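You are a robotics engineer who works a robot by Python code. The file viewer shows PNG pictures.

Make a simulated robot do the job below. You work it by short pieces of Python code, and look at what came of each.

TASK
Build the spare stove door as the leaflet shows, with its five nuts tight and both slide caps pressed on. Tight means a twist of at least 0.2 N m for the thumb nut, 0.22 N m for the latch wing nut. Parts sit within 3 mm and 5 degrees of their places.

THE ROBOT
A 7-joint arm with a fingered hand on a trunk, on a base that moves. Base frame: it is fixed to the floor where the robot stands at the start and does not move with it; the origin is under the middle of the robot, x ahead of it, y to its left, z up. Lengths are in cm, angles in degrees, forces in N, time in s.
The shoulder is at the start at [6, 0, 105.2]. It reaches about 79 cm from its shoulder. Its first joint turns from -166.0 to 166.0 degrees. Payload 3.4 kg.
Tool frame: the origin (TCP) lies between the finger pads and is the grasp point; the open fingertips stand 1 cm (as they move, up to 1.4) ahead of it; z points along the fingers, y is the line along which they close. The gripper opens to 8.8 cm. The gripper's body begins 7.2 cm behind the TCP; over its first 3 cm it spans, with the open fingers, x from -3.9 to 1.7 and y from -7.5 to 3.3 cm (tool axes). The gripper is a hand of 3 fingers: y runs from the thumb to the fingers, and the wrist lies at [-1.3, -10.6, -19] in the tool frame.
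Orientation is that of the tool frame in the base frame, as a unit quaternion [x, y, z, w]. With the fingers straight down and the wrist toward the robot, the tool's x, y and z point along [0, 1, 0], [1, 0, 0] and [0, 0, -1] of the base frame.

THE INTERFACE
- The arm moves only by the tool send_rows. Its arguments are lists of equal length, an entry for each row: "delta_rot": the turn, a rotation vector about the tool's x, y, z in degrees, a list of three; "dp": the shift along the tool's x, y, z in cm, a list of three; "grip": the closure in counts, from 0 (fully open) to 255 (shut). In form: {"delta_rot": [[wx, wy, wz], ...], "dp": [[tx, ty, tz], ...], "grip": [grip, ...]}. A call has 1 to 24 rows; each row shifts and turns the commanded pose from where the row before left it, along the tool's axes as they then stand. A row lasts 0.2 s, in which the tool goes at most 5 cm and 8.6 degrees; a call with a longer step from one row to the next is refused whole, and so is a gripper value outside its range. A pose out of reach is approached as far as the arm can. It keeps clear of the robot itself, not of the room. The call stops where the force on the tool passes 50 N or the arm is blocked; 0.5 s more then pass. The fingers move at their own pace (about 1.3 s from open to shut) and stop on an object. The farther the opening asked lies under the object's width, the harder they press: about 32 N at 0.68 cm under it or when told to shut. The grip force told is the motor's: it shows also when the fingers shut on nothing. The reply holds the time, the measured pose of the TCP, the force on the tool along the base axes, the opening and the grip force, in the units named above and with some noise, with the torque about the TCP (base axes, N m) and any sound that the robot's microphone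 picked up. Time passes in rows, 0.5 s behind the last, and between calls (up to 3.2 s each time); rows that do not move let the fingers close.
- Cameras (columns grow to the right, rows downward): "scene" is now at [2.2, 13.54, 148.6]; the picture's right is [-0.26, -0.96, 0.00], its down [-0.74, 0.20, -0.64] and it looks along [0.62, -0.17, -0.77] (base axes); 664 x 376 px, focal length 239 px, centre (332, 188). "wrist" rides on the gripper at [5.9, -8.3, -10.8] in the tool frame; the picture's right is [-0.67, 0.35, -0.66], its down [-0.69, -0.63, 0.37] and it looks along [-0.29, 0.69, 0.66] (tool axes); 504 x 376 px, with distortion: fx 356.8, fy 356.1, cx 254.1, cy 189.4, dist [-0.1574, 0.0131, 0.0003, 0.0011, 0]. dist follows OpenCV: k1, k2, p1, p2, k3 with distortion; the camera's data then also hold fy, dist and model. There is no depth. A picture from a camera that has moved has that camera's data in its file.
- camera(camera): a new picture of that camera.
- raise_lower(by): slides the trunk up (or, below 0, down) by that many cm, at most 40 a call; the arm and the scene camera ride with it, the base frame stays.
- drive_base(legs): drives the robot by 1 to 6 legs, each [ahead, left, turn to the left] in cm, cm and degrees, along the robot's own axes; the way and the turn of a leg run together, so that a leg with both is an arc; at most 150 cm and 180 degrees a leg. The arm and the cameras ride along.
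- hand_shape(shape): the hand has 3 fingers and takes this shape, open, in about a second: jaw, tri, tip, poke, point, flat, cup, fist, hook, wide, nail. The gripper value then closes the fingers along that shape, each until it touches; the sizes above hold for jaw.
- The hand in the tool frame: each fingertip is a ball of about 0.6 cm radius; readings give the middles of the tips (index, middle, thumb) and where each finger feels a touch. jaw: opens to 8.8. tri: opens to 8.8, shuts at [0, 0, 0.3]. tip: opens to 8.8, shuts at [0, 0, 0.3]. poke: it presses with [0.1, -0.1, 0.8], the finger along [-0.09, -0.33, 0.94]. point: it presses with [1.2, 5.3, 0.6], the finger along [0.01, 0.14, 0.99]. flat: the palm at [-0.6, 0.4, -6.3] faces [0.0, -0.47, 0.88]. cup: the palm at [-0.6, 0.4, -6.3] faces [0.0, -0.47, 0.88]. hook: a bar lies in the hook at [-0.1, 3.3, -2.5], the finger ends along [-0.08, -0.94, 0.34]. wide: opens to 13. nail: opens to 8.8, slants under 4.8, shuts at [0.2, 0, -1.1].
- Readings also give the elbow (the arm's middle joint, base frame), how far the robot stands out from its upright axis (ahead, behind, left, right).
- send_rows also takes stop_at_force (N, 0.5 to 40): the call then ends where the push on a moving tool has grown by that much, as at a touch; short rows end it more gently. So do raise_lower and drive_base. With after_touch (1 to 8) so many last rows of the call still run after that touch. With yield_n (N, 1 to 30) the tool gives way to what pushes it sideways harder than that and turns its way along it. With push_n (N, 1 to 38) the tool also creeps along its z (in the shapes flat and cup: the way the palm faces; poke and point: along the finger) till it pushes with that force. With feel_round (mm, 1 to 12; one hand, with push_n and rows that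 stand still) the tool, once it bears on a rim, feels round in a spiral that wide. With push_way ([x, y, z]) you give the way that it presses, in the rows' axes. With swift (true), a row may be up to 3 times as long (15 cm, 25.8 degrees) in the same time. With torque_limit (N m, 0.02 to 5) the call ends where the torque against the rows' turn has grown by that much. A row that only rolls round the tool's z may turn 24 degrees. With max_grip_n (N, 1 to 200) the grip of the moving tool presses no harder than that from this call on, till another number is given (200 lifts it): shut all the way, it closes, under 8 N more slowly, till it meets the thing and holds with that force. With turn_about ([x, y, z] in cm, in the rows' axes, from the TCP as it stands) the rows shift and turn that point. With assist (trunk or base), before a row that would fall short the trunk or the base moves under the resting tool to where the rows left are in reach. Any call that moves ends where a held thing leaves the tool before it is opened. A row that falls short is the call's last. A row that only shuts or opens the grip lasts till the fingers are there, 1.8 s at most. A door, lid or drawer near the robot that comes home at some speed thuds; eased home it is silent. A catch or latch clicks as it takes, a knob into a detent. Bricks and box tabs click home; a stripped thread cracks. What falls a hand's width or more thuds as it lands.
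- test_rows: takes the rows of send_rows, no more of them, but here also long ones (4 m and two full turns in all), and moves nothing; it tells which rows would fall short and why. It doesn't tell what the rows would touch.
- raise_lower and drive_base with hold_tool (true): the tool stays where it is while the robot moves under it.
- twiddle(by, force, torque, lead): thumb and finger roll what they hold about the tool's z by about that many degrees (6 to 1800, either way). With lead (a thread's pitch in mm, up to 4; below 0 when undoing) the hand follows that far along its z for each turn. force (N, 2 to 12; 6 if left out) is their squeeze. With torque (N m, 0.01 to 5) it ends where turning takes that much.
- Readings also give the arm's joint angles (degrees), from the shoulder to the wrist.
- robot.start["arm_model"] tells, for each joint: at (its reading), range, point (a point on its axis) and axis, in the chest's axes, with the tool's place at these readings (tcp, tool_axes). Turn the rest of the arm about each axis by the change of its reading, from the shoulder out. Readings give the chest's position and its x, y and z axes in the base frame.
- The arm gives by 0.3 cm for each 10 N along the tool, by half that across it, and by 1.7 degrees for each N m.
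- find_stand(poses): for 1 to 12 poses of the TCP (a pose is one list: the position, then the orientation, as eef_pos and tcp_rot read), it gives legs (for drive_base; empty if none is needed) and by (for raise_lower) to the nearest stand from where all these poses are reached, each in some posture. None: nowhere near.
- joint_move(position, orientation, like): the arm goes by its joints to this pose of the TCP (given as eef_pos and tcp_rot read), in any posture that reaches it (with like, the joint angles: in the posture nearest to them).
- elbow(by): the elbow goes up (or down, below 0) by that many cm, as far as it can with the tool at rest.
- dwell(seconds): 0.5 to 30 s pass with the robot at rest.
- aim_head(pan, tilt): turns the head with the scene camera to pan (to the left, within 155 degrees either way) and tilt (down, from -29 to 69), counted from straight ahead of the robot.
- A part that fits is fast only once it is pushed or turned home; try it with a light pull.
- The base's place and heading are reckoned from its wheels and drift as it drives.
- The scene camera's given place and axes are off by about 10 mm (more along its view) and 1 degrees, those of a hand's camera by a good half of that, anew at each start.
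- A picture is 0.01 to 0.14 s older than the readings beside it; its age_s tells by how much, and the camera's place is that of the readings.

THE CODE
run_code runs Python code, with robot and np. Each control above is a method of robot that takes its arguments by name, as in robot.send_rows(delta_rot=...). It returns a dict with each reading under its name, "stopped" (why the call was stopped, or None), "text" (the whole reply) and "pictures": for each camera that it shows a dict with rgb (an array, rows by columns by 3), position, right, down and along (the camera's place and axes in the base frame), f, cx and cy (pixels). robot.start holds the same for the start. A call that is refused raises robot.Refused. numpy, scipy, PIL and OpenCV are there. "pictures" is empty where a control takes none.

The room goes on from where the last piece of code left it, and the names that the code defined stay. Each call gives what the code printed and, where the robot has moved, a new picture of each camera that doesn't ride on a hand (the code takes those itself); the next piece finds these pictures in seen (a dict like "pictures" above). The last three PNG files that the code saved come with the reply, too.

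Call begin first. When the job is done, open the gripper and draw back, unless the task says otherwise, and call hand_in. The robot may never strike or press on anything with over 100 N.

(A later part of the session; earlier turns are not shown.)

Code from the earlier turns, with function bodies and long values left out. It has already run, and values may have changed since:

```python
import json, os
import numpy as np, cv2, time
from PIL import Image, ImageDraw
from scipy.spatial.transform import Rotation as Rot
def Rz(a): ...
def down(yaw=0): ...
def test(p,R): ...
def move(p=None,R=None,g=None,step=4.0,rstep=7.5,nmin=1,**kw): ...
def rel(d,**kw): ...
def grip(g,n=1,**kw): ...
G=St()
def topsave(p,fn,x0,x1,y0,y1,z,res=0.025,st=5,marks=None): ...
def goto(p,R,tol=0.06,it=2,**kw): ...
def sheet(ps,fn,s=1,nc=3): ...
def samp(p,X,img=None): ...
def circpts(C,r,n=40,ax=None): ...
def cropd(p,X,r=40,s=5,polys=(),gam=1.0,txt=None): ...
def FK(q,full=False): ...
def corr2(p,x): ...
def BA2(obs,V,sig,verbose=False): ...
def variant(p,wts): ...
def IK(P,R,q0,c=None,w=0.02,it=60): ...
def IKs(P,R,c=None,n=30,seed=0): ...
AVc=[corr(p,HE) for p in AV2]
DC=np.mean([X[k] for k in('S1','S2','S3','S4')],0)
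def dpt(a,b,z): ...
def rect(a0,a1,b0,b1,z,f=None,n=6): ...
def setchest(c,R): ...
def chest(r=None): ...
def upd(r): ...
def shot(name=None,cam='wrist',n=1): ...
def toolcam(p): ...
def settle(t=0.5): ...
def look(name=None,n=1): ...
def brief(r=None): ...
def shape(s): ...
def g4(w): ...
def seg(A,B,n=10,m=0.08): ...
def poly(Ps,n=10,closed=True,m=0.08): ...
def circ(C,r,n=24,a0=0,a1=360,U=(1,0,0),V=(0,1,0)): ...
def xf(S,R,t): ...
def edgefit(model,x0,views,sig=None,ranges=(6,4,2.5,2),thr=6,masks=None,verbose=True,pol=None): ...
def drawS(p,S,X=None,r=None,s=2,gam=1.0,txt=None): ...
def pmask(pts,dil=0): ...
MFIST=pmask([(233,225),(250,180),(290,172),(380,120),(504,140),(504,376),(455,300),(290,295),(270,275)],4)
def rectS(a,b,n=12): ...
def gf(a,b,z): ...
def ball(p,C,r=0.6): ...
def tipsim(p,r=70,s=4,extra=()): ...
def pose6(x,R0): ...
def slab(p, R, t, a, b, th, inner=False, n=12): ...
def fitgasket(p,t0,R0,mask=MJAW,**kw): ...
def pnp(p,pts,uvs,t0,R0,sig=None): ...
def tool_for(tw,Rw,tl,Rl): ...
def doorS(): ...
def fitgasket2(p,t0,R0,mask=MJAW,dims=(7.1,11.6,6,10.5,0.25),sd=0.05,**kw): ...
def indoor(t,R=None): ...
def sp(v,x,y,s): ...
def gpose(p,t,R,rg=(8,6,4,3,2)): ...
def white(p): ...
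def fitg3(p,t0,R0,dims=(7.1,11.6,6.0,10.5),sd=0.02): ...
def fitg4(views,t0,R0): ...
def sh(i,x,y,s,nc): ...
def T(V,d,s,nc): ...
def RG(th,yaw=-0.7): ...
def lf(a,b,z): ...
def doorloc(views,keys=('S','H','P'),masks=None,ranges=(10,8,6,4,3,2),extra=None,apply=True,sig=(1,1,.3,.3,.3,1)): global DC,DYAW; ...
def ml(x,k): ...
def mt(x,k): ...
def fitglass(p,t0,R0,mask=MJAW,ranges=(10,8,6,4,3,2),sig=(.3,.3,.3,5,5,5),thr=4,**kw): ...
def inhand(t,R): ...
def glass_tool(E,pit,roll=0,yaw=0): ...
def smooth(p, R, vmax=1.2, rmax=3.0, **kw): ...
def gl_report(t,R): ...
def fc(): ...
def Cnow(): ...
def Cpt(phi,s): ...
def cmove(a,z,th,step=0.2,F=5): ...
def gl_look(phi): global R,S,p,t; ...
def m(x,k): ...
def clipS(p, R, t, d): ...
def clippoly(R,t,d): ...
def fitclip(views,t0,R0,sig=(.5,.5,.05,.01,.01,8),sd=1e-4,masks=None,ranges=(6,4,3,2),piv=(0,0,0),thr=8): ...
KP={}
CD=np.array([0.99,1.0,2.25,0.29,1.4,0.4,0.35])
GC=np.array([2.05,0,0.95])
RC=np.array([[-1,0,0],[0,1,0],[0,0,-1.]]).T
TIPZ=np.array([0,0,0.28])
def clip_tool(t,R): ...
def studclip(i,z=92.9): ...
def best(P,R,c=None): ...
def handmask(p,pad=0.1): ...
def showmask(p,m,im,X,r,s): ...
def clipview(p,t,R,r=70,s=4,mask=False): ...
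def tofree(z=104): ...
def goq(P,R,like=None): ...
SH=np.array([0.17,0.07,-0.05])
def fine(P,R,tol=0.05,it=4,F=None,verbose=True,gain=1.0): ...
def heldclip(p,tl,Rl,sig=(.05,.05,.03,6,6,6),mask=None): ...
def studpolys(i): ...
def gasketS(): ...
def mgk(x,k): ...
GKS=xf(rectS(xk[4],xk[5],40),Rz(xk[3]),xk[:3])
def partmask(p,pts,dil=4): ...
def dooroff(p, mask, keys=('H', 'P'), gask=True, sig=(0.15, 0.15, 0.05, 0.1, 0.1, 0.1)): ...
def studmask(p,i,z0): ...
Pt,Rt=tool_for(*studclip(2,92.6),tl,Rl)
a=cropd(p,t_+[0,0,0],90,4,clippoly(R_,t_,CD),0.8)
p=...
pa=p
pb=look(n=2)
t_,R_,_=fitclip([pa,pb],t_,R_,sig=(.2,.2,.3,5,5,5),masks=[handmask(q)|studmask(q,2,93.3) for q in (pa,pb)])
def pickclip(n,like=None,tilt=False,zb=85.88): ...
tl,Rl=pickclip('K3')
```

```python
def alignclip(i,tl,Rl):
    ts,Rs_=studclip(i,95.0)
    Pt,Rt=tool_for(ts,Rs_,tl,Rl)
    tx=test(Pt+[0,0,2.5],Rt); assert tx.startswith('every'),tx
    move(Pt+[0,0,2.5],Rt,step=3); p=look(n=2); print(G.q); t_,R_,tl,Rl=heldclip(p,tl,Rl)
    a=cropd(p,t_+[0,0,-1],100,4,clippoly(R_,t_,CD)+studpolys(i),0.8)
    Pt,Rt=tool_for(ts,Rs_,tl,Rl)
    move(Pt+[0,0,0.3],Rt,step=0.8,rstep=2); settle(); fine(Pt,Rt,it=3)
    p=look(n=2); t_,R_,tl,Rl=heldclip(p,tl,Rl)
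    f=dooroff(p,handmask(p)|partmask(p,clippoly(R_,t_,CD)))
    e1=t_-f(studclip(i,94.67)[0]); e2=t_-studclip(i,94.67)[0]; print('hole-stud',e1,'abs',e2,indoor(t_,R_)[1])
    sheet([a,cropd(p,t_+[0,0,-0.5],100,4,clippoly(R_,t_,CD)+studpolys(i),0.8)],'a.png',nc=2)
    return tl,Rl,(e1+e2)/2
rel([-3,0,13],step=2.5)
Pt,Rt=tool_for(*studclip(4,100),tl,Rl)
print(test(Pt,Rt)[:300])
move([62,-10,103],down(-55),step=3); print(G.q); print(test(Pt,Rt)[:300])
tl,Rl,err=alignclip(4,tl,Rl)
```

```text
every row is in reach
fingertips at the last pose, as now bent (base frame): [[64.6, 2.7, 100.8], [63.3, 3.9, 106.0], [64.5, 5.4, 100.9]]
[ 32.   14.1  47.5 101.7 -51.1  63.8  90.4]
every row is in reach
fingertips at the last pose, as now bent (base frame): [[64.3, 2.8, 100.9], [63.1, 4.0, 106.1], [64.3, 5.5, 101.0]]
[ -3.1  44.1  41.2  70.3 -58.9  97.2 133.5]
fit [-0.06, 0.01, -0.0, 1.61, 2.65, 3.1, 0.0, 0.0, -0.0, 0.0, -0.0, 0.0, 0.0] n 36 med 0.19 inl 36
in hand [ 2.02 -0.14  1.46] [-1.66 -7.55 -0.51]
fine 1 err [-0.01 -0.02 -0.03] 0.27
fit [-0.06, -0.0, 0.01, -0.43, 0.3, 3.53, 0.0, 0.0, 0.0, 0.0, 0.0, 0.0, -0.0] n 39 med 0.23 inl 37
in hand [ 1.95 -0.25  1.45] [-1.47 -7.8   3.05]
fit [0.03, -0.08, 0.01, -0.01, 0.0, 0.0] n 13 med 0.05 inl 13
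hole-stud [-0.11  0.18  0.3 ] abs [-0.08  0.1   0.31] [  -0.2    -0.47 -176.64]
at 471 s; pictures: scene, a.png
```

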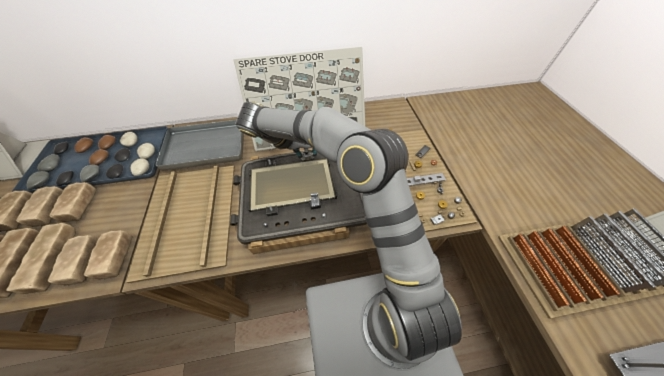

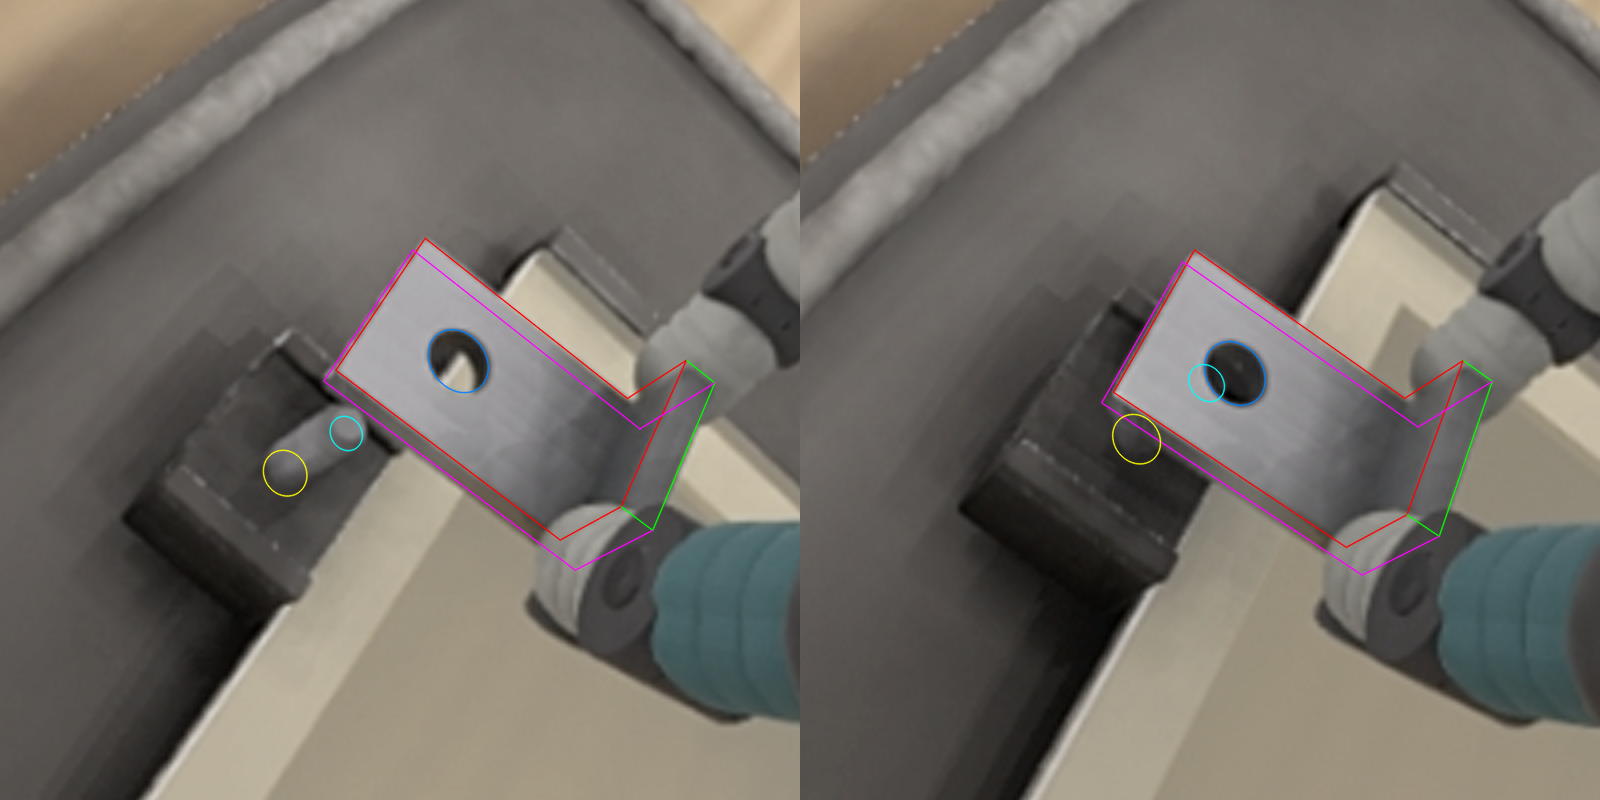

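```python
for i in range(4):
    p=look(); t_,R_,tl,Rl=heldclip(p,tl,Rl); print(G.r['fingertips'],G.r['touch'],G.r['finger_force'])
```

```text
fit [-0.0, 0.0, 0.0, 0.2, 0.05, -0.01, 0.0, 0.0, 0.0, 0.0, 0.0, 0.0, -0.0] n 39 med 0.23 inl 38
in hand [ 1.94 -0.26  1.45] [-1.66 -7.85  3.03]
[[-0.01, 1.18, 0.35], [-0.68, -0.08, -4.92], [-0.08, -1.5, 0.25]] [[0.02, 0.9, 0.29], None, [-0.05, -1.13, 0.14]] 12.1
fit [0.06, -0.0, 0.0, 0.05, 0.52, -2.76, 0.0, 0.0, 0.0, 0.0, 0.0, 0.0, -0.0] n 38 med 0.25 inl 37
in hand [ 1.99 -0.16  1.48] [-1.55 -8.41  0.27]
[[-0.01, 1.18, 0.35], [-0.68, -0.08, -4.92], [-0.04, -1.52, 0.08]] [[-0.01, 0.9, 0.33], None, [0.04, -1.12, 0.18]] 11.2
fit [0.01, -0.0, 0.0, 0.01, 0.06, -0.15, 0.0, 0.0, 0.0, 0.0, 0.0, 0.0, -0.0] n 38 med 0.26 inl 37
in hand [ 1.99 -0.15  1.48] [-1.55 -8.46  0.12]
[[-0.01, 1.18, 0.35], [-0.68, -0.08, -4.92], [-0.04, -1.52, 0.08]] [[0.04, 0.95, 0.32], None, [0.03, -1.06, 0.26]] 12.2
fit [0.0, 0.0, 0.0, 0.01, 0.14, -0.04, 0.0, 0.0, 0.0, 0.0, 0.0, 0.0, -0.0] n 38 med 0.25 inl 37
in hand [ 1.99 -0.15  1.48] [-1.56 -8.6   0.08]
[[-0.01, 1.18, 0.35], [-0.68, -0.08, -4.92], [-0.04, -1.52, 0.08]] [[0.03, 0.92, 0.27], None, [0.01, -1.11, 0.22]] 11.9
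at 473 s; pictures: scene
```

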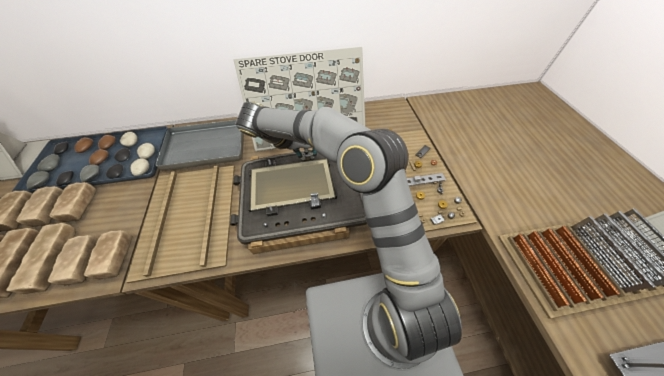

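```python
def aimclip(i,tl,Rl,bias,it=4):
    for k in range(it):
        p=look(); t_,R_,tl,Rl=heldclip(p,tl,Rl)
        e=t_-studclip(i,94.67)[0]-bias; print('err',e)
        if np.abs(e[:2]).max()<0.06: break
        Pt,Rt=tool_for(studclip(i,95.0)[0]+bias,studclip(i)[1],tl,Rl); move(Pt,Rt,step=0.3,rstep=1)
    return tl,Rl,e
def thread(i,tl,Rl,e):
    r=rel([-e[0],-e[1],-0.6-e[2]],step=0.15,stop_at_force=2)
    p=look(n=2); print(G.r['mean force'])
    t_,R_,tl,Rl=heldclip(p,tl,Rl,mask=studmask(p,i,94.2)); d=t_-studclip(i,94.67)[0]; print(d,Rot.from_matrix(studclip(i)[1].T@R_).as_rotvec(degrees=True))
    Image.fromarray(cropd(p,t_+[0,0,-0.5],80,5,clippoly(R_,t_,CD)+studpolys(i),0.8)).save('a.png')
    return tl,Rl,d
bias=np.array([0.02,-0.07,0])
tl,Rl,e=aimclip(4,tl,Rl,bias)
tl,Rl,d=thread(4,tl,Rl,e)
```

```text
fit [0.0, 0.0, 0.0, 0.02, 0.13, -0.07, 0.0, 0.0, 0.0, 0.0, 0.0, 0.0, -0.0] n 38 med 0.26 inl 37
in hand [ 1.99 -0.15  1.48] [-1.57 -8.74  0.01]
err [-0.05  0.06  0.29]
fit [-0.0, 0.01, 0.0, 0.08, 0.1, 0.03, 0.0, 0.0, 0.0, -0.0, 0.0, 0.0, -0.0] n 38 med 0.28 inl 38
in hand [ 1.99 -0.16  1.48] [-1.65 -8.84  0.03]
err [-0.03  0.04  0.35]
[0.0, -0.3, -0.14]
fit [0.01, 0.01, 0.0, -0.85, -1.63, 0.2, 0.0, 0.0, 0.0, -0.0, 0.0, 0.0, 0.0] n 27 med 0.19 inl 26
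in hand [ 2.03 -0.16  1.42] [-0.82 -7.2   0.27]
[ 0.04 -0.1  -0.49] [0.87 1.09 0.59]
at 477 s; pictures: scene, a.png
```

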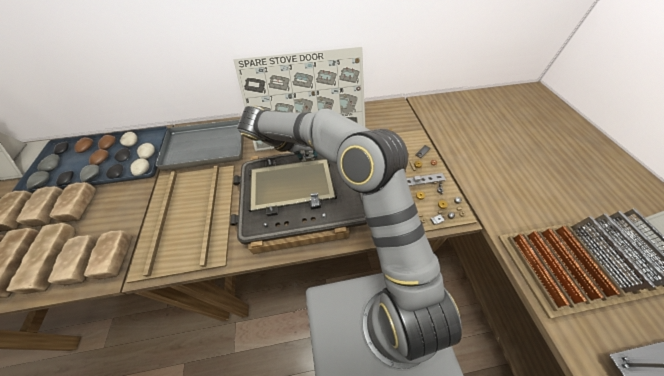

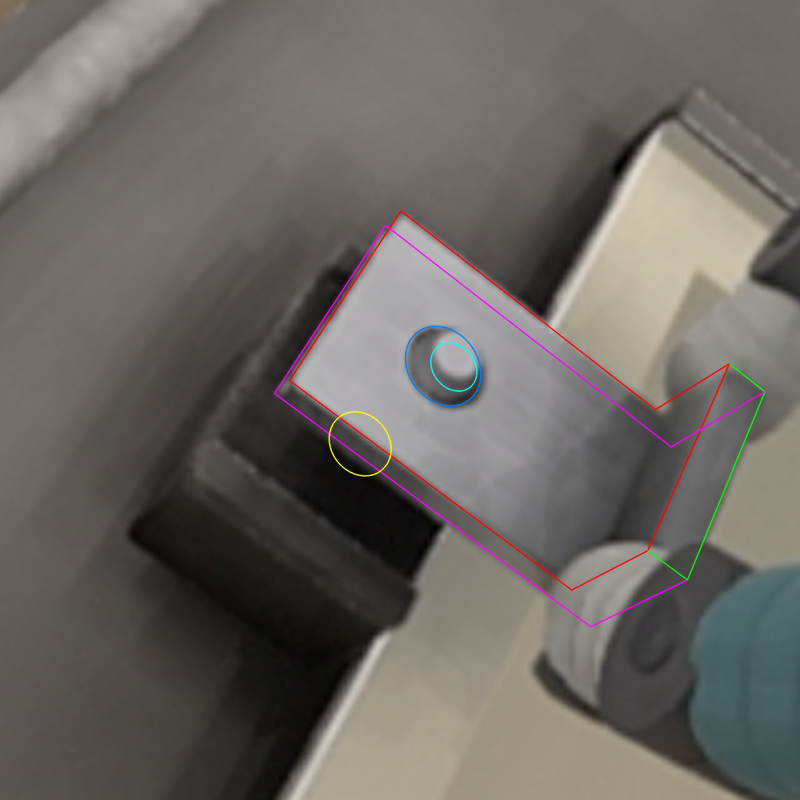

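```python
def seatclip(i,tl,Rl,bias,yaw2):
    Rs_=studclip(i)[1]
    for z in (93.5,92.65):
        Pt,Rt=tool_for(studclip(i,z)[0]+bias,Rs_,tl,Rl)
        r=move(Pt,Rt,step=0.12,rstep=0.5,stop_at_force=2.5)
        p=look(); print(G.r['mean force'])
        t_,R_,tl,Rl=heldclip(p,tl,Rl,mask=studmask(p,i,max(z,93)+0.3)); print(t_-studclip(i,92.98)[0],Rot.from_matrix(Rs_.T@R_).as_rotvec(degrees=True))
    a=cropd(p,t_,65,4,clippoly(R_,t_,CD),0.8)
    if t_[2]-DC[2]<93.12:
        grip(165); rel([0,0,3],step=0.6); pa=look(n=2)
        move(studclip(i,99)[0]-down(yaw2)@[1.5,1,0],down(yaw2),step=2); pb=look(n=2)
        t_,R_,_=fitclip([pa,pb],t_,R_,sig=(.2,.2,.3,5,5,5),masks=[handmask(q)|studmask(q,i,93.3) for q in (pa,pb)]); print('seated',t_-studclip(i,92.98)[0],Rot.from_matrix(Rs_.T@R_).as_rotvec(degrees=True))
        sheet([a]+[cropd(q,t_,52,5,[],0.8) for q in (pa,pb)],'a.png')
    else: sheet([a],'a.png',nc=1)
    return tl,Rl
tl,Rl=seatclip(4,tl,Rl,bias,-10)
```

```text
[0.43, 0.3, -0.26]
fit [0.0, 0.04, 0.0, 0.15, -0.06, 0.1, 0.0, 0.0, 0.0, -0.0, 0.0, 0.0, 0.0] n 24 med 0.25 inl 23
in hand [ 2.03 -0.2   1.42] [-0.97 -7.14  0.36]
[ 0.06 -0.01  0.53] [-0.32  0.32  0.09]
STOPPED: stopped in row 8: the force on the tool changed by as much as was asked; the commanded pose now lies on the row's line, as far along as the tool got
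[0.01, 0.59, 0.39]
fit [-0.03, -0.03, 0.01, -0.12, -0.89, 0.59, -0.0, 0.0, 0.0, 0.0, 0.0, 0.0, 0.0] n 24 med 0.19 inl 23
in hand [ 2.02 -0.19  1.38] [-0.91 -6.24  0.94]
[-0.01 -0.16 -0.05] [0.25 1.07 0.29]
fit [-0.02, 0.04, 0.01, -1.03, 0.13, 0.15, 0.0, 0.0, 0.0, -0.0, 0.0, 0.0, 0.0] n 68 med 0.26 inl 62
seated [-0.03 -0.12 -0.04] [1.28 0.95 0.44]
at 488 s; pictures: scene, a.png
```

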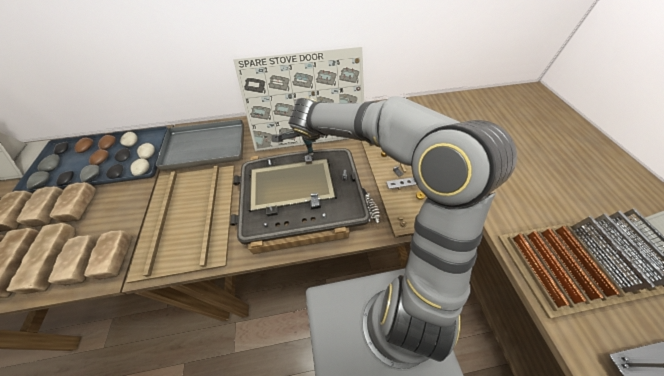

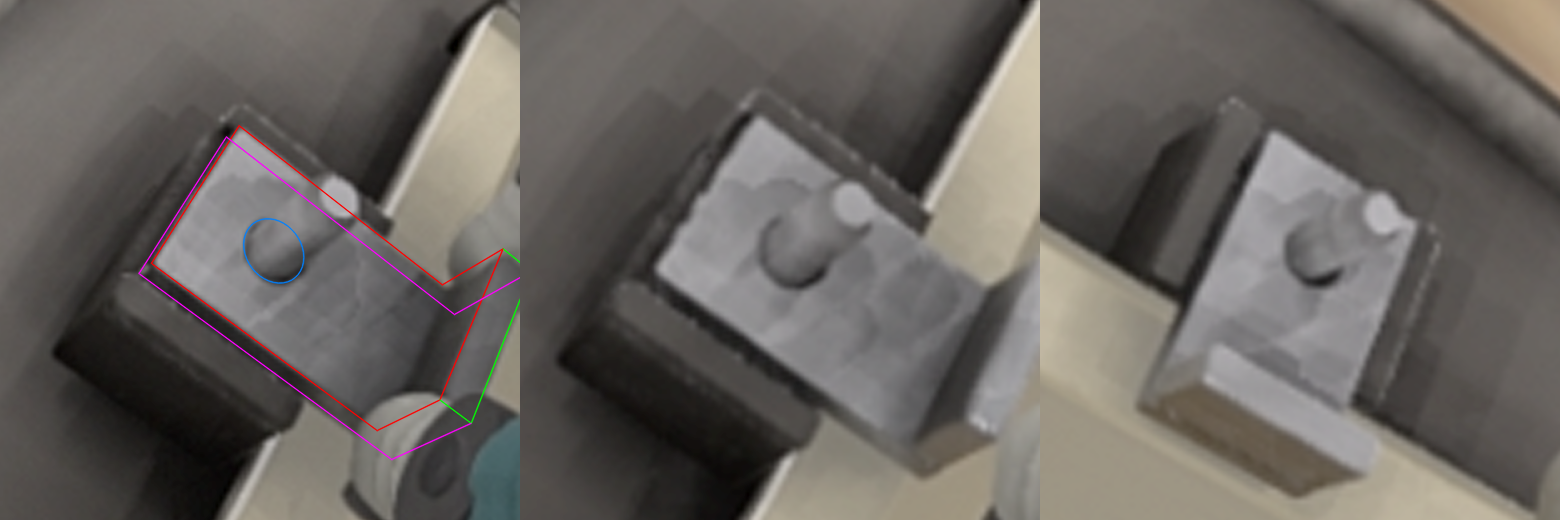

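```python
vs=(1,2,3,8)
def mr(x,k): return xf(rectS(x[4],x[5],8),Rz(x[3]),x[:3])
xr=edgefit(mr,[62.1,-27.3,87.0,-0.7,2.0,0.4],[AVc[v] for v in vs],masks=[MFIST]*4,ranges=(8,6,4,3,2),thr=8)
f_=lambda a,b,z:Rz(xr[3])@np.array([a,b,0])+[xr[0],xr[1],z]
t_,R_=KP['K2']
ims=[cropd(AVc[v],t_+[1.5,-1,0.5],50,4,[rect(-xr[4],xr[4],-xr[5],xr[5],xr[2],f_),rect(-xr[4],xr[4],-xr[5],xr[5],85.92,f_)]) for v in vs]
print(t_+R_@[2.05,-1,0])
topsave(AVc[0],'b.png',38,54,-42,-24,86.4,res=0.02,st=1)
sheet(ims,'a.png',nc=4)
```

```text
fit [62.2, -27.48, 86.57, -0.33, 1.97, 0.38] n 127 med 0.22 inl 126
[ 62.31 -25.75  85.92]
at 488 s; pictures: b.png, a.png
```

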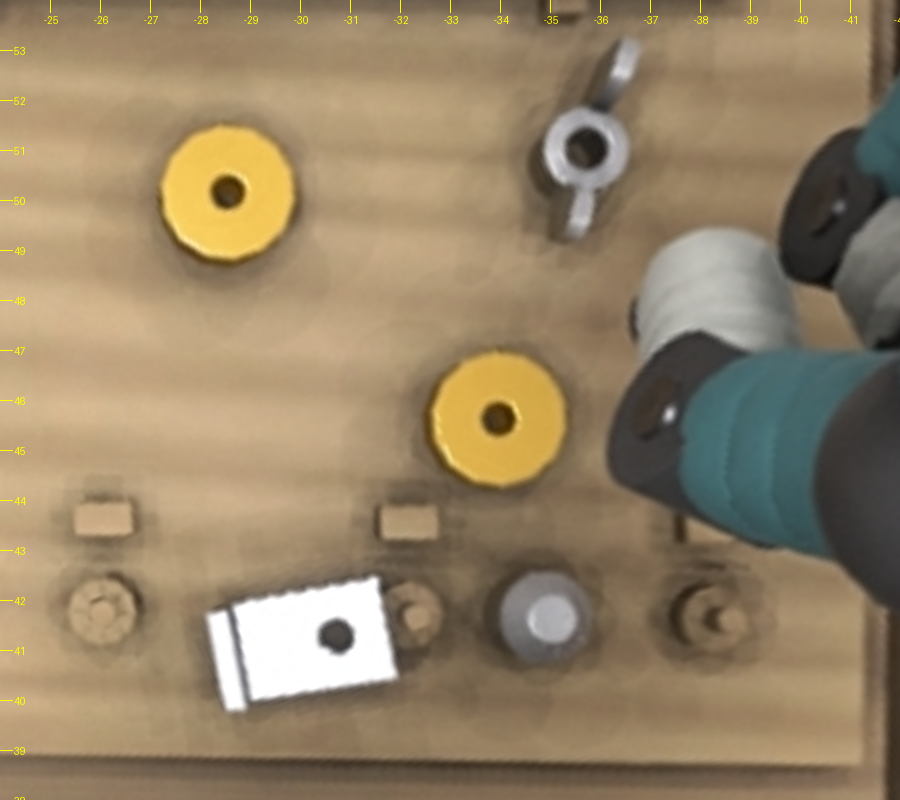

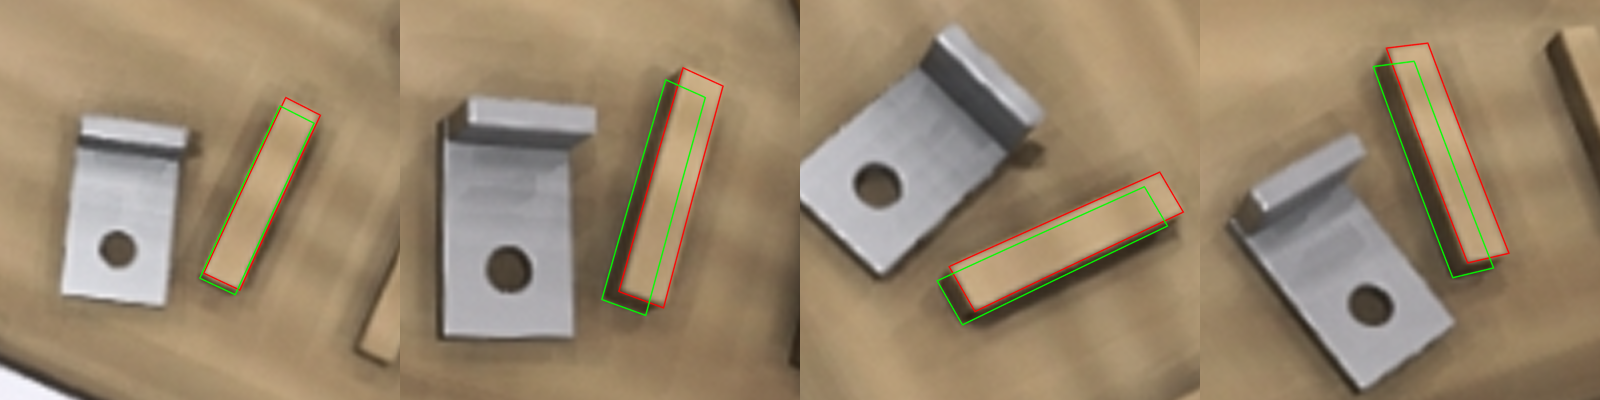

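```python
import inspect
def pickclip(n,like=None,tilt=False,zb=85.88,go=160,fg=9):
    t_,R_=KP[n]; t_=t_+SH
    if not tilt: t_[2]=zb
    Pt,Rt=clip_tool(t_,R_); up=-Rt[:,2]
    tofree(103)
    if like is not None: goq(Pt+[-2,2,14],Rt,like)
    else:
        tx=test(Pt+[0,0,14],Rt); assert tx.startswith('every'),tx
        move(Pt+[0,0,14],Rt,g=go)
    tx=test(Pt,Rt); assert tx.startswith('every'),tx
    goto(Pt+up*2.5,Rt,g=go,step=2.5,it=1); p=look(n=2); print(G.q,G.r['fingertips'])
    sg=(.5,.5,.01,.01,.01,5) if not tilt else (.5,.5,.03,1,1,5)
    t_,R_,_=fitclip([p],t_,R_,sig=sg,masks=[handmask(p)]); a=clipview(p,t_,R_)
    Pt,Rt=clip_tool(t_,R_)
    goto(Pt+up*1.2,Rt,step=0.6,it=1)
    r=move(Pt+up*0.15,Rt,step=0.3,stop_at_force=2.5); assert not r['stopped']
    settle(); fine(Pt,Rt,it=2,F=3)
    p=look(); t_,R_,_=fitclip([p],t_,R_,sig=sg,masks=[handmask(p)])
    off=G.R.T@(t_+R_@GC-G.p); print('tab in tool',off,G.r.get('touch'))
    if abs(off[0])>0.07 or abs(off[1])>0.15:
        rel(G.R@[off[0],off[1],0],step=0.1); p=look(); t_,R_,_=fitclip([p],t_,R_,sig=sg,masks=[handmask(p)]); off=G.R.T@(t_+R_@GC-G.p); print('tab in tool',off)
    assert abs(off[0])<0.13
    grip(255,max_grip_n=fg); brief()
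    p=look(); t_,R_,_=fitclip([p],t_,R_,sig=(.2,.2,.05,3,3,5),masks=[handmask(p)],piv=GC); b=clipview(p,t_,R_)
    tl,Rl=inhand(t_,R_)
    rel([0,0,2],step=0.5); p=look(); t_,R_,tl,Rl=heldclip(p,tl,Rl,sig=(.1,.1,.05,5,5,5))
    sheet([a,b,clipview(p,t_,R_)],'a.png')
    return tl,Rl
GC=np.array([2.05,0,1.08])
tofree(104); move([58,-15,104],down(30),step=4)
tl,Rl=pickclip('K2',like=[38,50,25,60,4,96,-131],go=176,fg=10)
```

```text
p [ 60.35 -22.81 101.2 ] | ft_force: [0.2, 0.9, -0.9] | torque: [0.02, -0.01, 0.0] | finger_gap: 2.99 | finger_force: 0.1 | fingertips: [[-0.03, 2.08, 0.42], [-0.72, -0.34, -4.07], [0.03, -2.2, 0.22]] | joint angles: [39.5, 49.9, 28.5, 49.0, 8.7, 106.9, -123.5]
[  38.1   64.1   25.9   45.     5.    98.6 -129.7] [[0.06, 1.99, 0.29], [-0.72, -0.34, -4.07], [-0.05, -1.95, 0.27]]
fit [0.1, -0.01, 0.0, -0.0, -0.0, 0.02, -0.0, 0.0, 0.0, -0.0, 0.0, -0.0, 0.0] n 53 med 0.17 inl 49
STOPPED: stopped in row 1: the force on the tool changed by as much as was asked; the commanded pose now lies on the row's line, as far along as the tool got
fine 1 err [0.02 0.04 0.08] 0.18
fit [-0.02, -0.04, 0.0, -0.0, -0.0, 0.09, -0.0, 0.0, 0.0, -0.0, 0.0, -0.0, 0.0] n 49 med 0.22 inl 48
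tab in tool [ 0.12 -0.11  0.39] [None, None, [0.33, -2.45, 0.61]]
fit [0.0, -0.04, 0.0, -0.0, -0.0, 0.09, -0.0, 0.0, 0.0, -0.0, 0.0, -0.0, 0.0] n 48 med 0.21 inl 48
tab in tool [ 0.07 -0.09  0.39]
p [ 62.25 -24.83  87.24] | ft_force: [-0.3, 0.2, -1.4] | mean force: [-0.29, 1.16, 1.19] | torque: [0.01, -0.02, -0.03] | finger_gap: 1.77 | finger_force: 9.8 | fingertips: [[0.01, 1.39, 0.3], [-0.7, -0.22, -4.47], [-0.01, -1.38, 0.2]] | touch: [[-0.01, 1.07, 0.28], -, [0.03, -0.95, 0.13]] | joint angles: [38.0, 66.4, 25.4, 45.3, 4.3, 96.0, -131.1] | joints allow a turn about the tool's z of: [130.0, -20.0]
fit [-0.02, 0.05, 0.12, -1.96, -0.76, -0.32, -0.0, -0.0, 0.0, -0.0, 0.0, -0.0, 0.0] n 37 med 0.13 inl 37
fit [0.01, -0.0, 0.0, 0.58, -3.21, 0.29, -0.0, -0.0, 0.0, -0.0, 0.0, -0.0, 0.0] n 37 med 0.14 inl 37
in hand [2.   0.02 1.35] [-2.63 -3.14 -0.02]
at 509 s; pictures: scene, a.png
```

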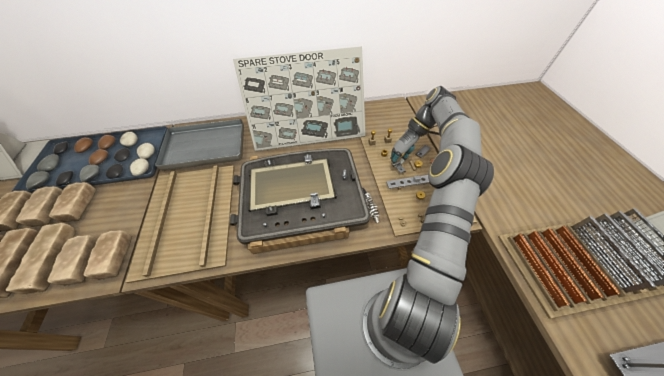

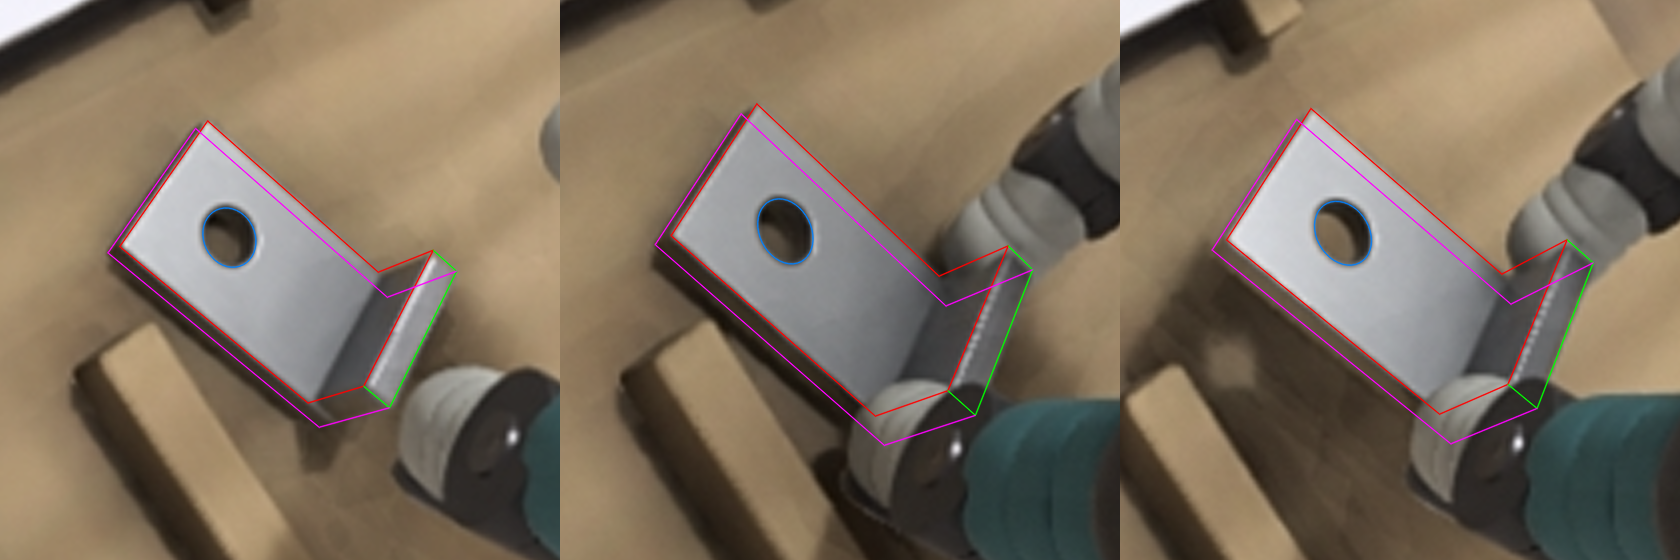

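```python
rel([-4,3,13],step=2.5)
tl,Rl,err=alignclip(1,tl,Rl)
```

```text
[ 17.4  20.1  43.6 104.7  30.7  50.1 -83.5]
fit [-0.03, -0.08, -0.01, 1.44, -2.25, 0.42, 0.0, -0.0, -0.0, -0.0, -0.0, 0.0, -0.0] n 37 med 0.1 inl 37
in hand [ 1.98 -0.05  1.43] [-1.17 -5.37  0.48]
fine 2 err [ 0.04 -0.02  0.02] 0.16
fit [0.03, -0.02, -0.0, 0.05, -0.42, 0.04, 0.0, -0.0, 0.0, -0.0, 0.0, 0.0, -0.0] n 38 med 0.1 inl 37
in hand [ 1.94 -0.07  1.44] [-1.12 -5.79  0.53]
fit [0.01, -0.04, 0.03, 0.02, -0.05, 0.04] n 55 med 0.26 inl 49
hole-stud [ 0.07 -0.    0.29] abs [ 0.08 -0.03  0.33] [ 0.18 -0.45  0.13]
at 520 s; pictures: scene, a.png
```

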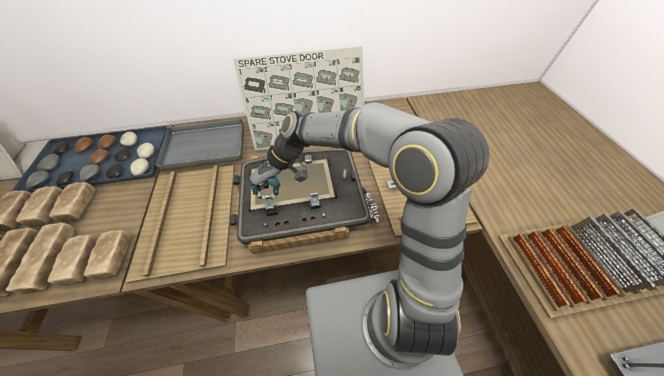

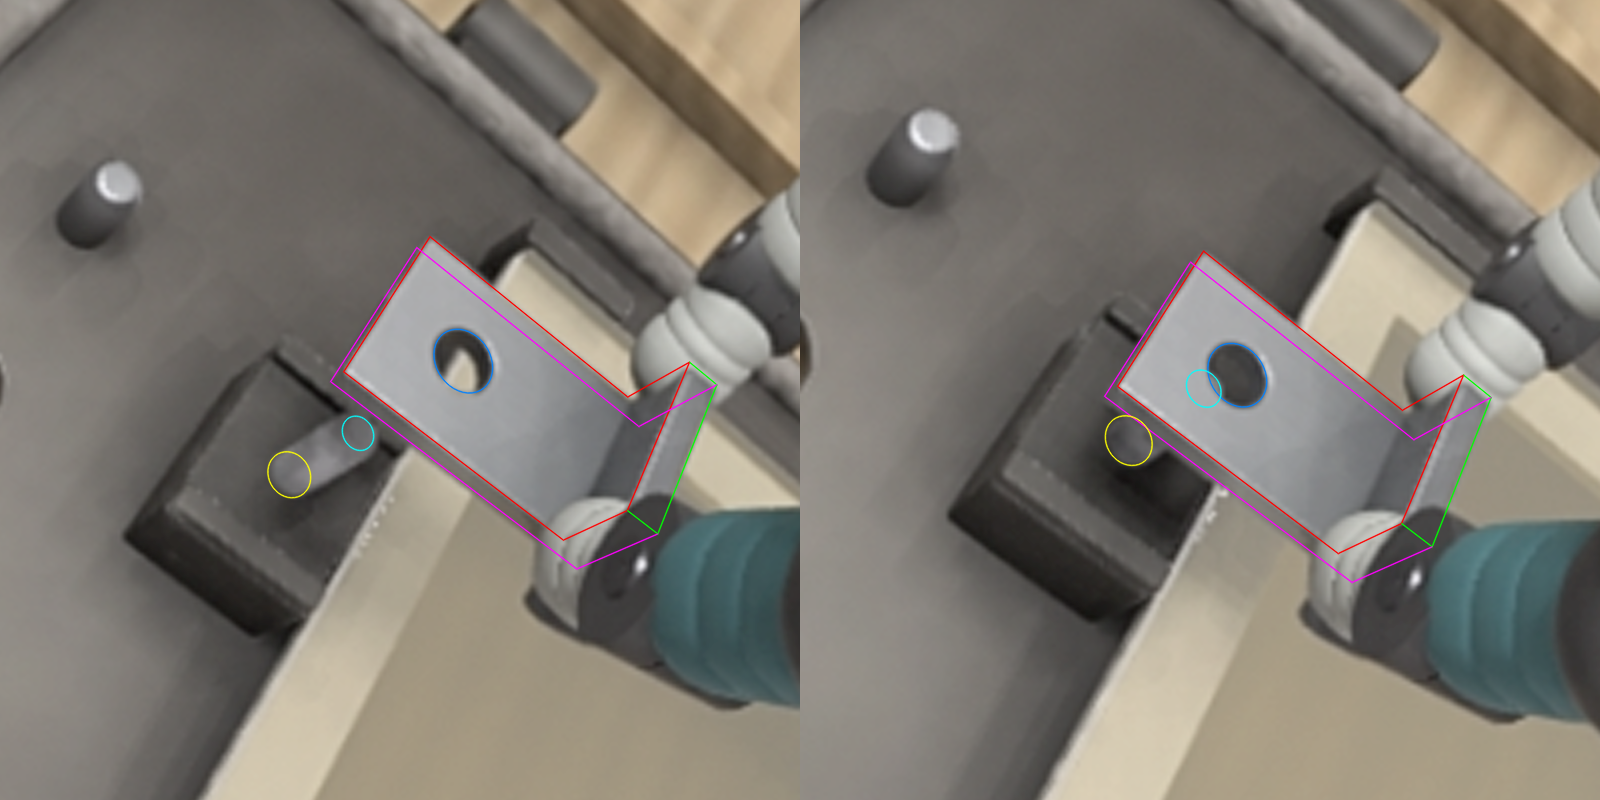

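```python
bias=np.array([0.0,-0.02,0])
tl,Rl,e=aimclip(1,tl,Rl,bias)
tl,Rl,d=thread(1,tl,Rl,e)
os.replace('a.png','b.png')
if d[2]<-0.35: tl,Rl=seatclip(1,tl,Rl,bias,10)
```

```text
fit [0.0, -0.0, 0.0, 0.06, 0.03, -0.08, 0.0, -0.0, 0.0, -0.0, 0.0, 0.0, -0.0] n 38 med 0.09 inl 37
in hand [ 1.94 -0.07  1.44] [-1.05 -5.76  0.45]
err [ 0.08 -0.01  0.33]
fit [-0.01, -0.01, -0.0, -0.17, -0.37, -0.16, 0.0, -0.0, 0.0, -0.0, 0.0, 0.0, -0.0] n 38 med 0.1 inl 38
in hand [ 1.93 -0.08  1.46] [-1.2  -6.14  0.29]
err [-0.02  0.11  0.31]
fit [0.03, 0.03, 0.01, 0.15, 0.35, 3.33, 0.0, -0.0, 0.0, 0.0, 0.0, -0.0, -0.0] n 39 med 0.14 inl 38
in hand [ 1.91 -0.16  1.43] [-1.21 -5.76  3.62]
err [ 0.19 -0.18  0.32]
fit [-0.04, -0.01, -0.0, -0.16, -0.53, -3.22, 0.0, -0.0, 0.0, -0.0, 0.0, 0.0, -0.0] n 37 med 0.09 inl 37
in hand [ 1.94 -0.06  1.46] [-1.16 -6.33  0.41]
err [-0.14 -0.04  0.39]
[-0.59, -0.29, 0.5]
fit [0.0, -0.02, -0.0, 1.2, 7.16, 1.63, 0.0, 0.0, 0.0, -0.0, 0.0, 0.0, 0.0] n 25 med 0.12 inl 25
in hand [ 2.09 -0.11  1.21] [-0.15  0.87  2.01]
[ 0.06  0.05 -0.41] [1.25 7.01 1.57]
[-0.01, -0.15, -0.11]
fit [0.04, 0.02, 0.0, -1.62, -2.49, 0.24, -0.0, -0.0, -0.0, 0.0, -0.0, 0.0, 0.0] n 27 med 0.07 inl 27
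in hand [ 2.   -0.14  1.3 ] [-1.7  -1.67  2.26]
[ 0.08 -0.05  0.42] [-1.88 -2.71  0.14]
STOPPED: stopped in row 8: the force on the tool changed by as much as was asked; the commanded pose now lies on the row's line, as far along as the tool got
[0.28, -1.18, 0.69]
fit [-0.03, 0.01, 0.0, 0.84, 1.66, 0.02, -0.0, 0.0, 0.0, -0.0, 0.0, -0.0, 0.0] n 22 med 0.1 inl 22
in hand [ 2.06 -0.11  1.23] [-0.9   0.01  2.26]
[-0.03  0.05  0.03] [0.65 1.17 0.26]
fit [0.01, -0.07, 0.11, -0.48, -0.9, -1.14, -0.0, -0.0, -0.0, 0.0, -0.0, 0.0, 0.0] n 80 med 0.22 inl 74
seated [-0.02 -0.03  0.14] [ 0.18  0.26 -0.88]
at 542 s; pictures: scene, b.png, a.png
```

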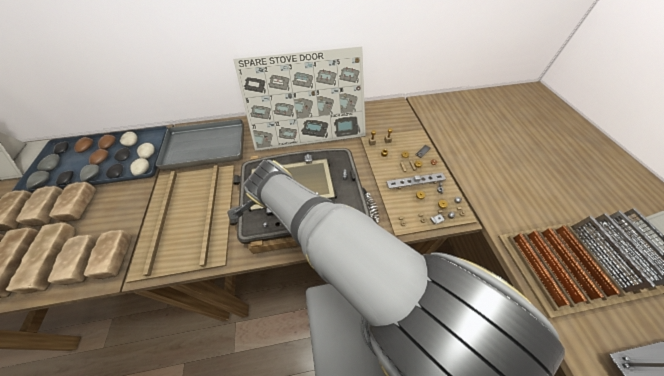

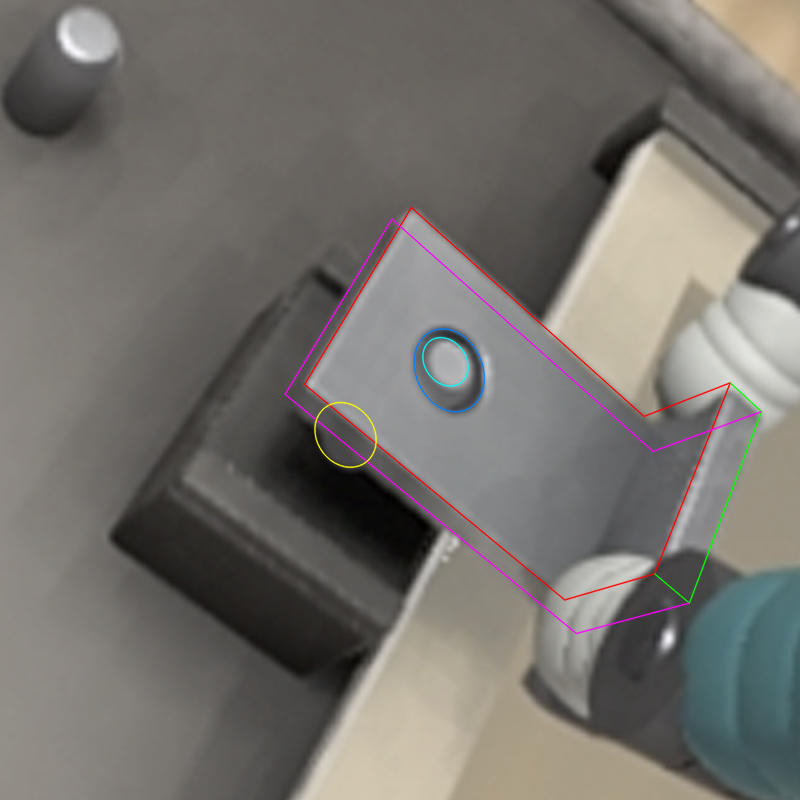

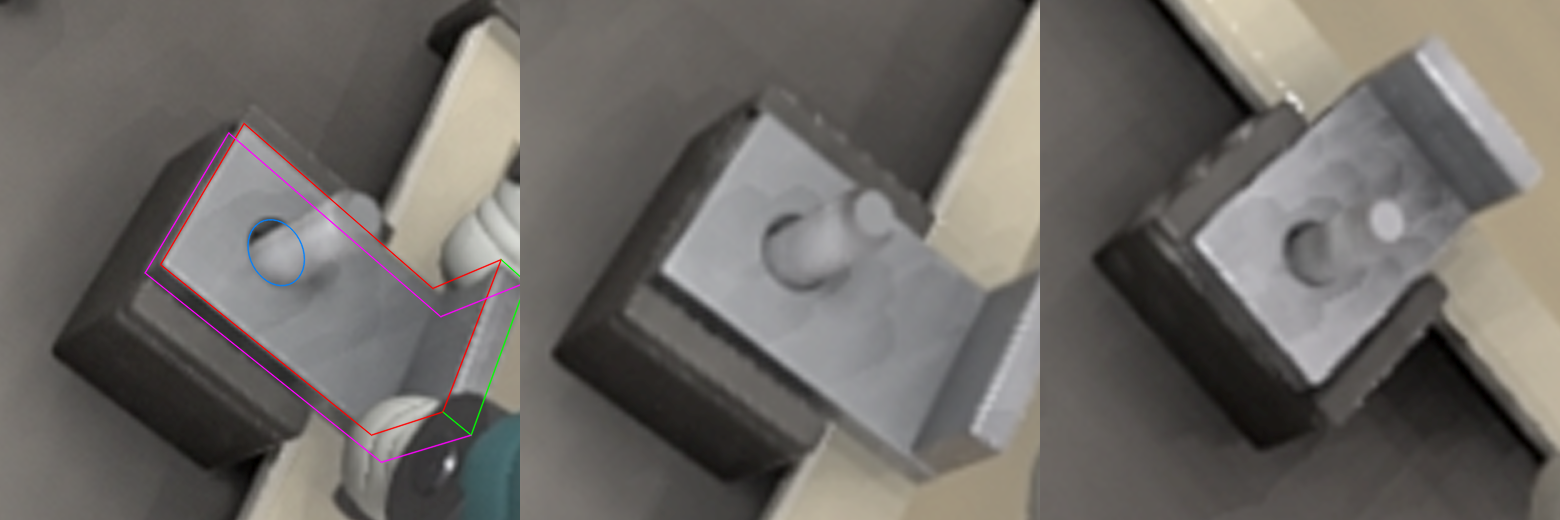

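```python
t_,R_=KP['K1']; t_=t_+SH
GC=np.array([2.05,0,0.95])
Rt=down(101.3+90); Pt=t_+R_@GC-Rt@TIPZ; print(Pt,t_+R_@GC)
for o in IKs(Pt,Rt,n=24)[:24:3]: print(round(o[0]),o[1].round(0),o[2].round(0))
for dy in (12,18,24):
    c=(G.c[0]+[2,dy,0],G.c[1]); print(dy,best(*clip_tool(*studclip(3)),c))
```

```text
[ 41.07 -28.46  87.15] [ 41.07 -28.46  86.87]
33 [-30.  51. -68. 114.  19.  72. 119.] [ 38.  -1. 121.]
19 [ 55.  29.  33. 114. 145. -79. -14.] [ 28. -20. 126.]
17 [ 51.  28.  28. 114. 147. -78. -15.] [ 28. -19. 127.]
17 [ 84.  54.  71. 114. 122. -98.   4.] [ 23. -30. 120.]
12 (30, array([-37.,  43., -13.,  71., -24.,  85., 122.]), array([ 36.,  15., 122.]))
18 (37, array([-31.,  37., -14.,  81., -27.,  78., 119.]), array([ 36.,  18., 124.]))
24 (43, array([-26.,  33., -15.,  88., -29.,  72., 115.]), array([ 35.,  22., 125.]))
at 542 s; pictures: none, as the robot has not moved
```

```python
_ct=clip_tool
def clip_tool(t,R):
    yw=np.degrees(np.arctan2(R[1,0],R[0,0])); Rt=Rz(yw)@RC; return t+R@GC-Rt@TIPZ,Rt
tofree(106); move([48,-10,108],down(-50),step=4)
tl,Rl=pickclip('K1',like=[-25,40,-60,110,15,80,119],tilt=True,go=168,fg=10)
```

```text
p [ 39.21 -26.56 101.1 ] | ft_force: [-0.2, 0.1, 0.1] | torque: [0.02, 0.01, 0.02] | finger_gap: 3.04 | finger_force: 0.1 | fingertips: [[0.02, 2.12, 0.26], [-0.68, -0.34, -4.02], [0.01, -2.17, 0.28]] | joint angles: [-49.8, 35.8, -92.0, 112.1, 4.3, 90.2, 118.6]
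[-31.4  47.7 -70.7 112.9  15.9  75.3 119.7] [[0.02, 2.12, 0.26], [-0.68, -0.34, -4.02], [0.01, -2.17, 0.28]]
fit [0.02, -0.12, 0.0, 0.53, 0.07, 1.1, 0.0, 0.0, 0.0, -0.0, 0.0, -0.0, -0.0] n 47 med 0.22 inl 47
fine 1 err [-0.11 -0.07  0.09] 0.07
fit [0.01, -0.0, 0.01, 0.24, 0.03, -0.63, 0.0, 0.0, 0.0, -0.0, 0.0, -0.0, -0.0] n 47 med 0.27 inl 37
tab in tool [-0.01 -0.14  0.32] None
p [ 40.95 -28.63  87.23] | ft_force: [-0.4, 0.5, -0.1] | mean force: [0.07, 0.18, 0.1] | torque: [-0.02, 0.0, 0.03] | finger_gap: 1.82 | finger_force: 9.8 | fingertips: [[0.12, 1.45, 0.37], [-0.69, -0.25, -4.29], [0.0, -1.4, 0.15]] | touch: [[0.09, 0.99, 0.3], -, [0.0, -1.01, 0.2]] | joint angles: [-29.6, 49.6, -67.4, 114.0, 17.7, 71.3, 118.7] | joints allow a turn about the tool's z of: [100.0, -80.0]
fit [-0.22, -0.02, 0.03, 1.79, 0.4, 2.66, 0.0, 0.0, 0.0, -0.0, 0.0, -0.0, -0.0] n 38 med 0.16 inl 33
fit [-0.06, 0.02, 0.02, 6.58, 2.55, -0.88, 0.0, 0.0, 0.0, -0.0, 0.0, 0.0, -0.0] n 36 med 0.32 inl 29
in hand [2.06 0.11 1.02] [1.18 5.54 1.12]
at 562 s; pictures: scene, a.png
```

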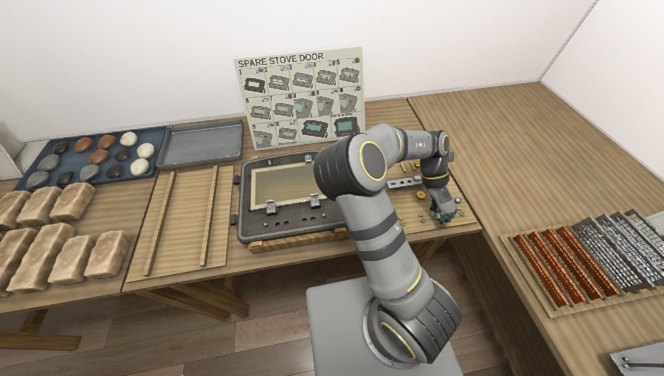

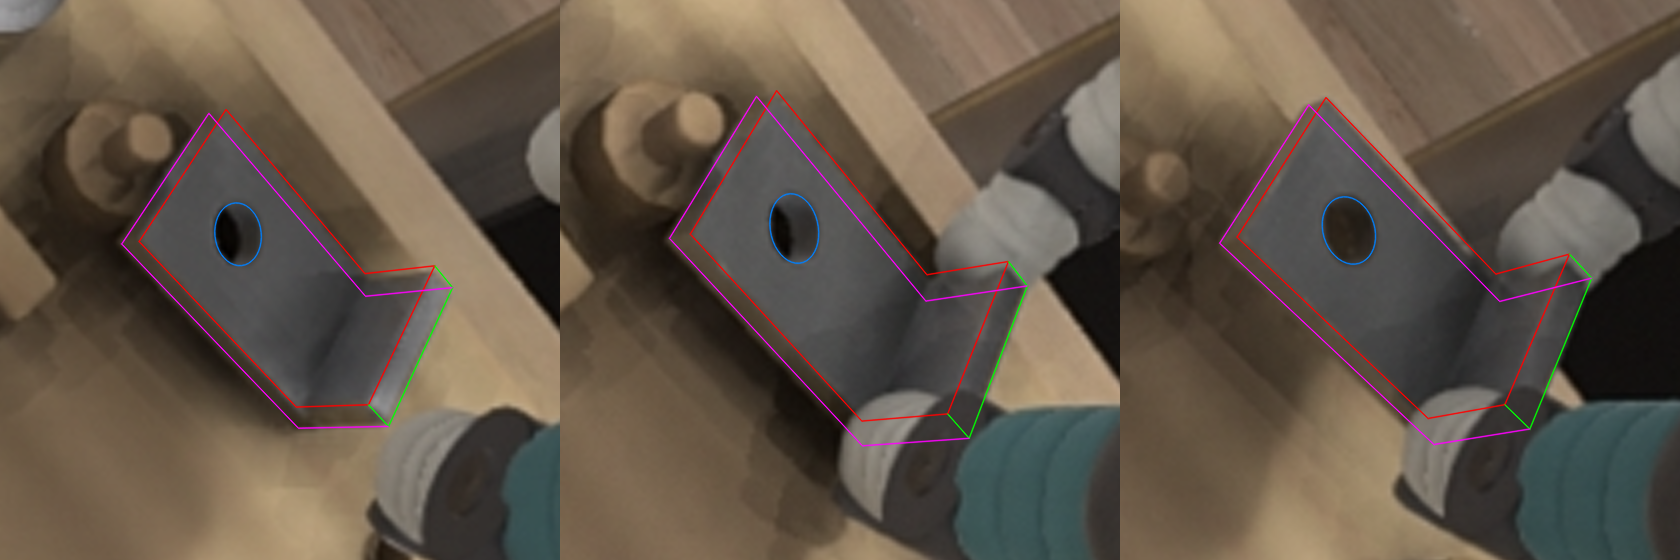

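```python
clip_tool=_ct
rel([2,0,14],step=2.5)
move([50,-5,104],down(-90),step=3); print(G.q)
r=upd(robot.drive_base(legs=[[0,14,0]])); print(r['robot x, y, heading'],r['stopped'])
for i in range(2): settle()
def hm(p):
    m=handmask(p); 
    return m|partmask(p,clippoly(p['Rt']@Rl,p['tcp']+p['Rt']@tl,CD),8)
CV=[]
for P,yw in [([46,16,101],-90),([44,8,101],-40),([60,13,101],-60)]:
    move(P,down(yw),step=3); CV.append(look(n=2)); print(G.q)
S=doorloc(CV,keys=('H','P'),extra=GKS,masks=[hm(p) for p in CV])
sheet([drawS(p,S) for p in CV],'a.png',nc=3,s=0.55)
```

```text
[-104.9   30.3  -96.5  110.2   -6.9   78.1   97.9]
(chest moved) [-0.09 14.11 -0.08]
[11.68, 5.15, -0.2] None
[-113.3   35.6  -92.7  112.7    0.3   81.1  106.2]
[-85.3 -46.2 -43.2 144.1 -67.2  84.8 107.4]
[-149.8  -28.6 -112.1  100.1  -63.6   82.9  113.4]
fit [0.02, 0.06, -0.0, 0.21, -0.15, -0.08] n 363 med 0.26 inl 344
door [58.38 10.25 -0.05] -0.7003725772946653
at 578 s; pictures: scene, a.png
```

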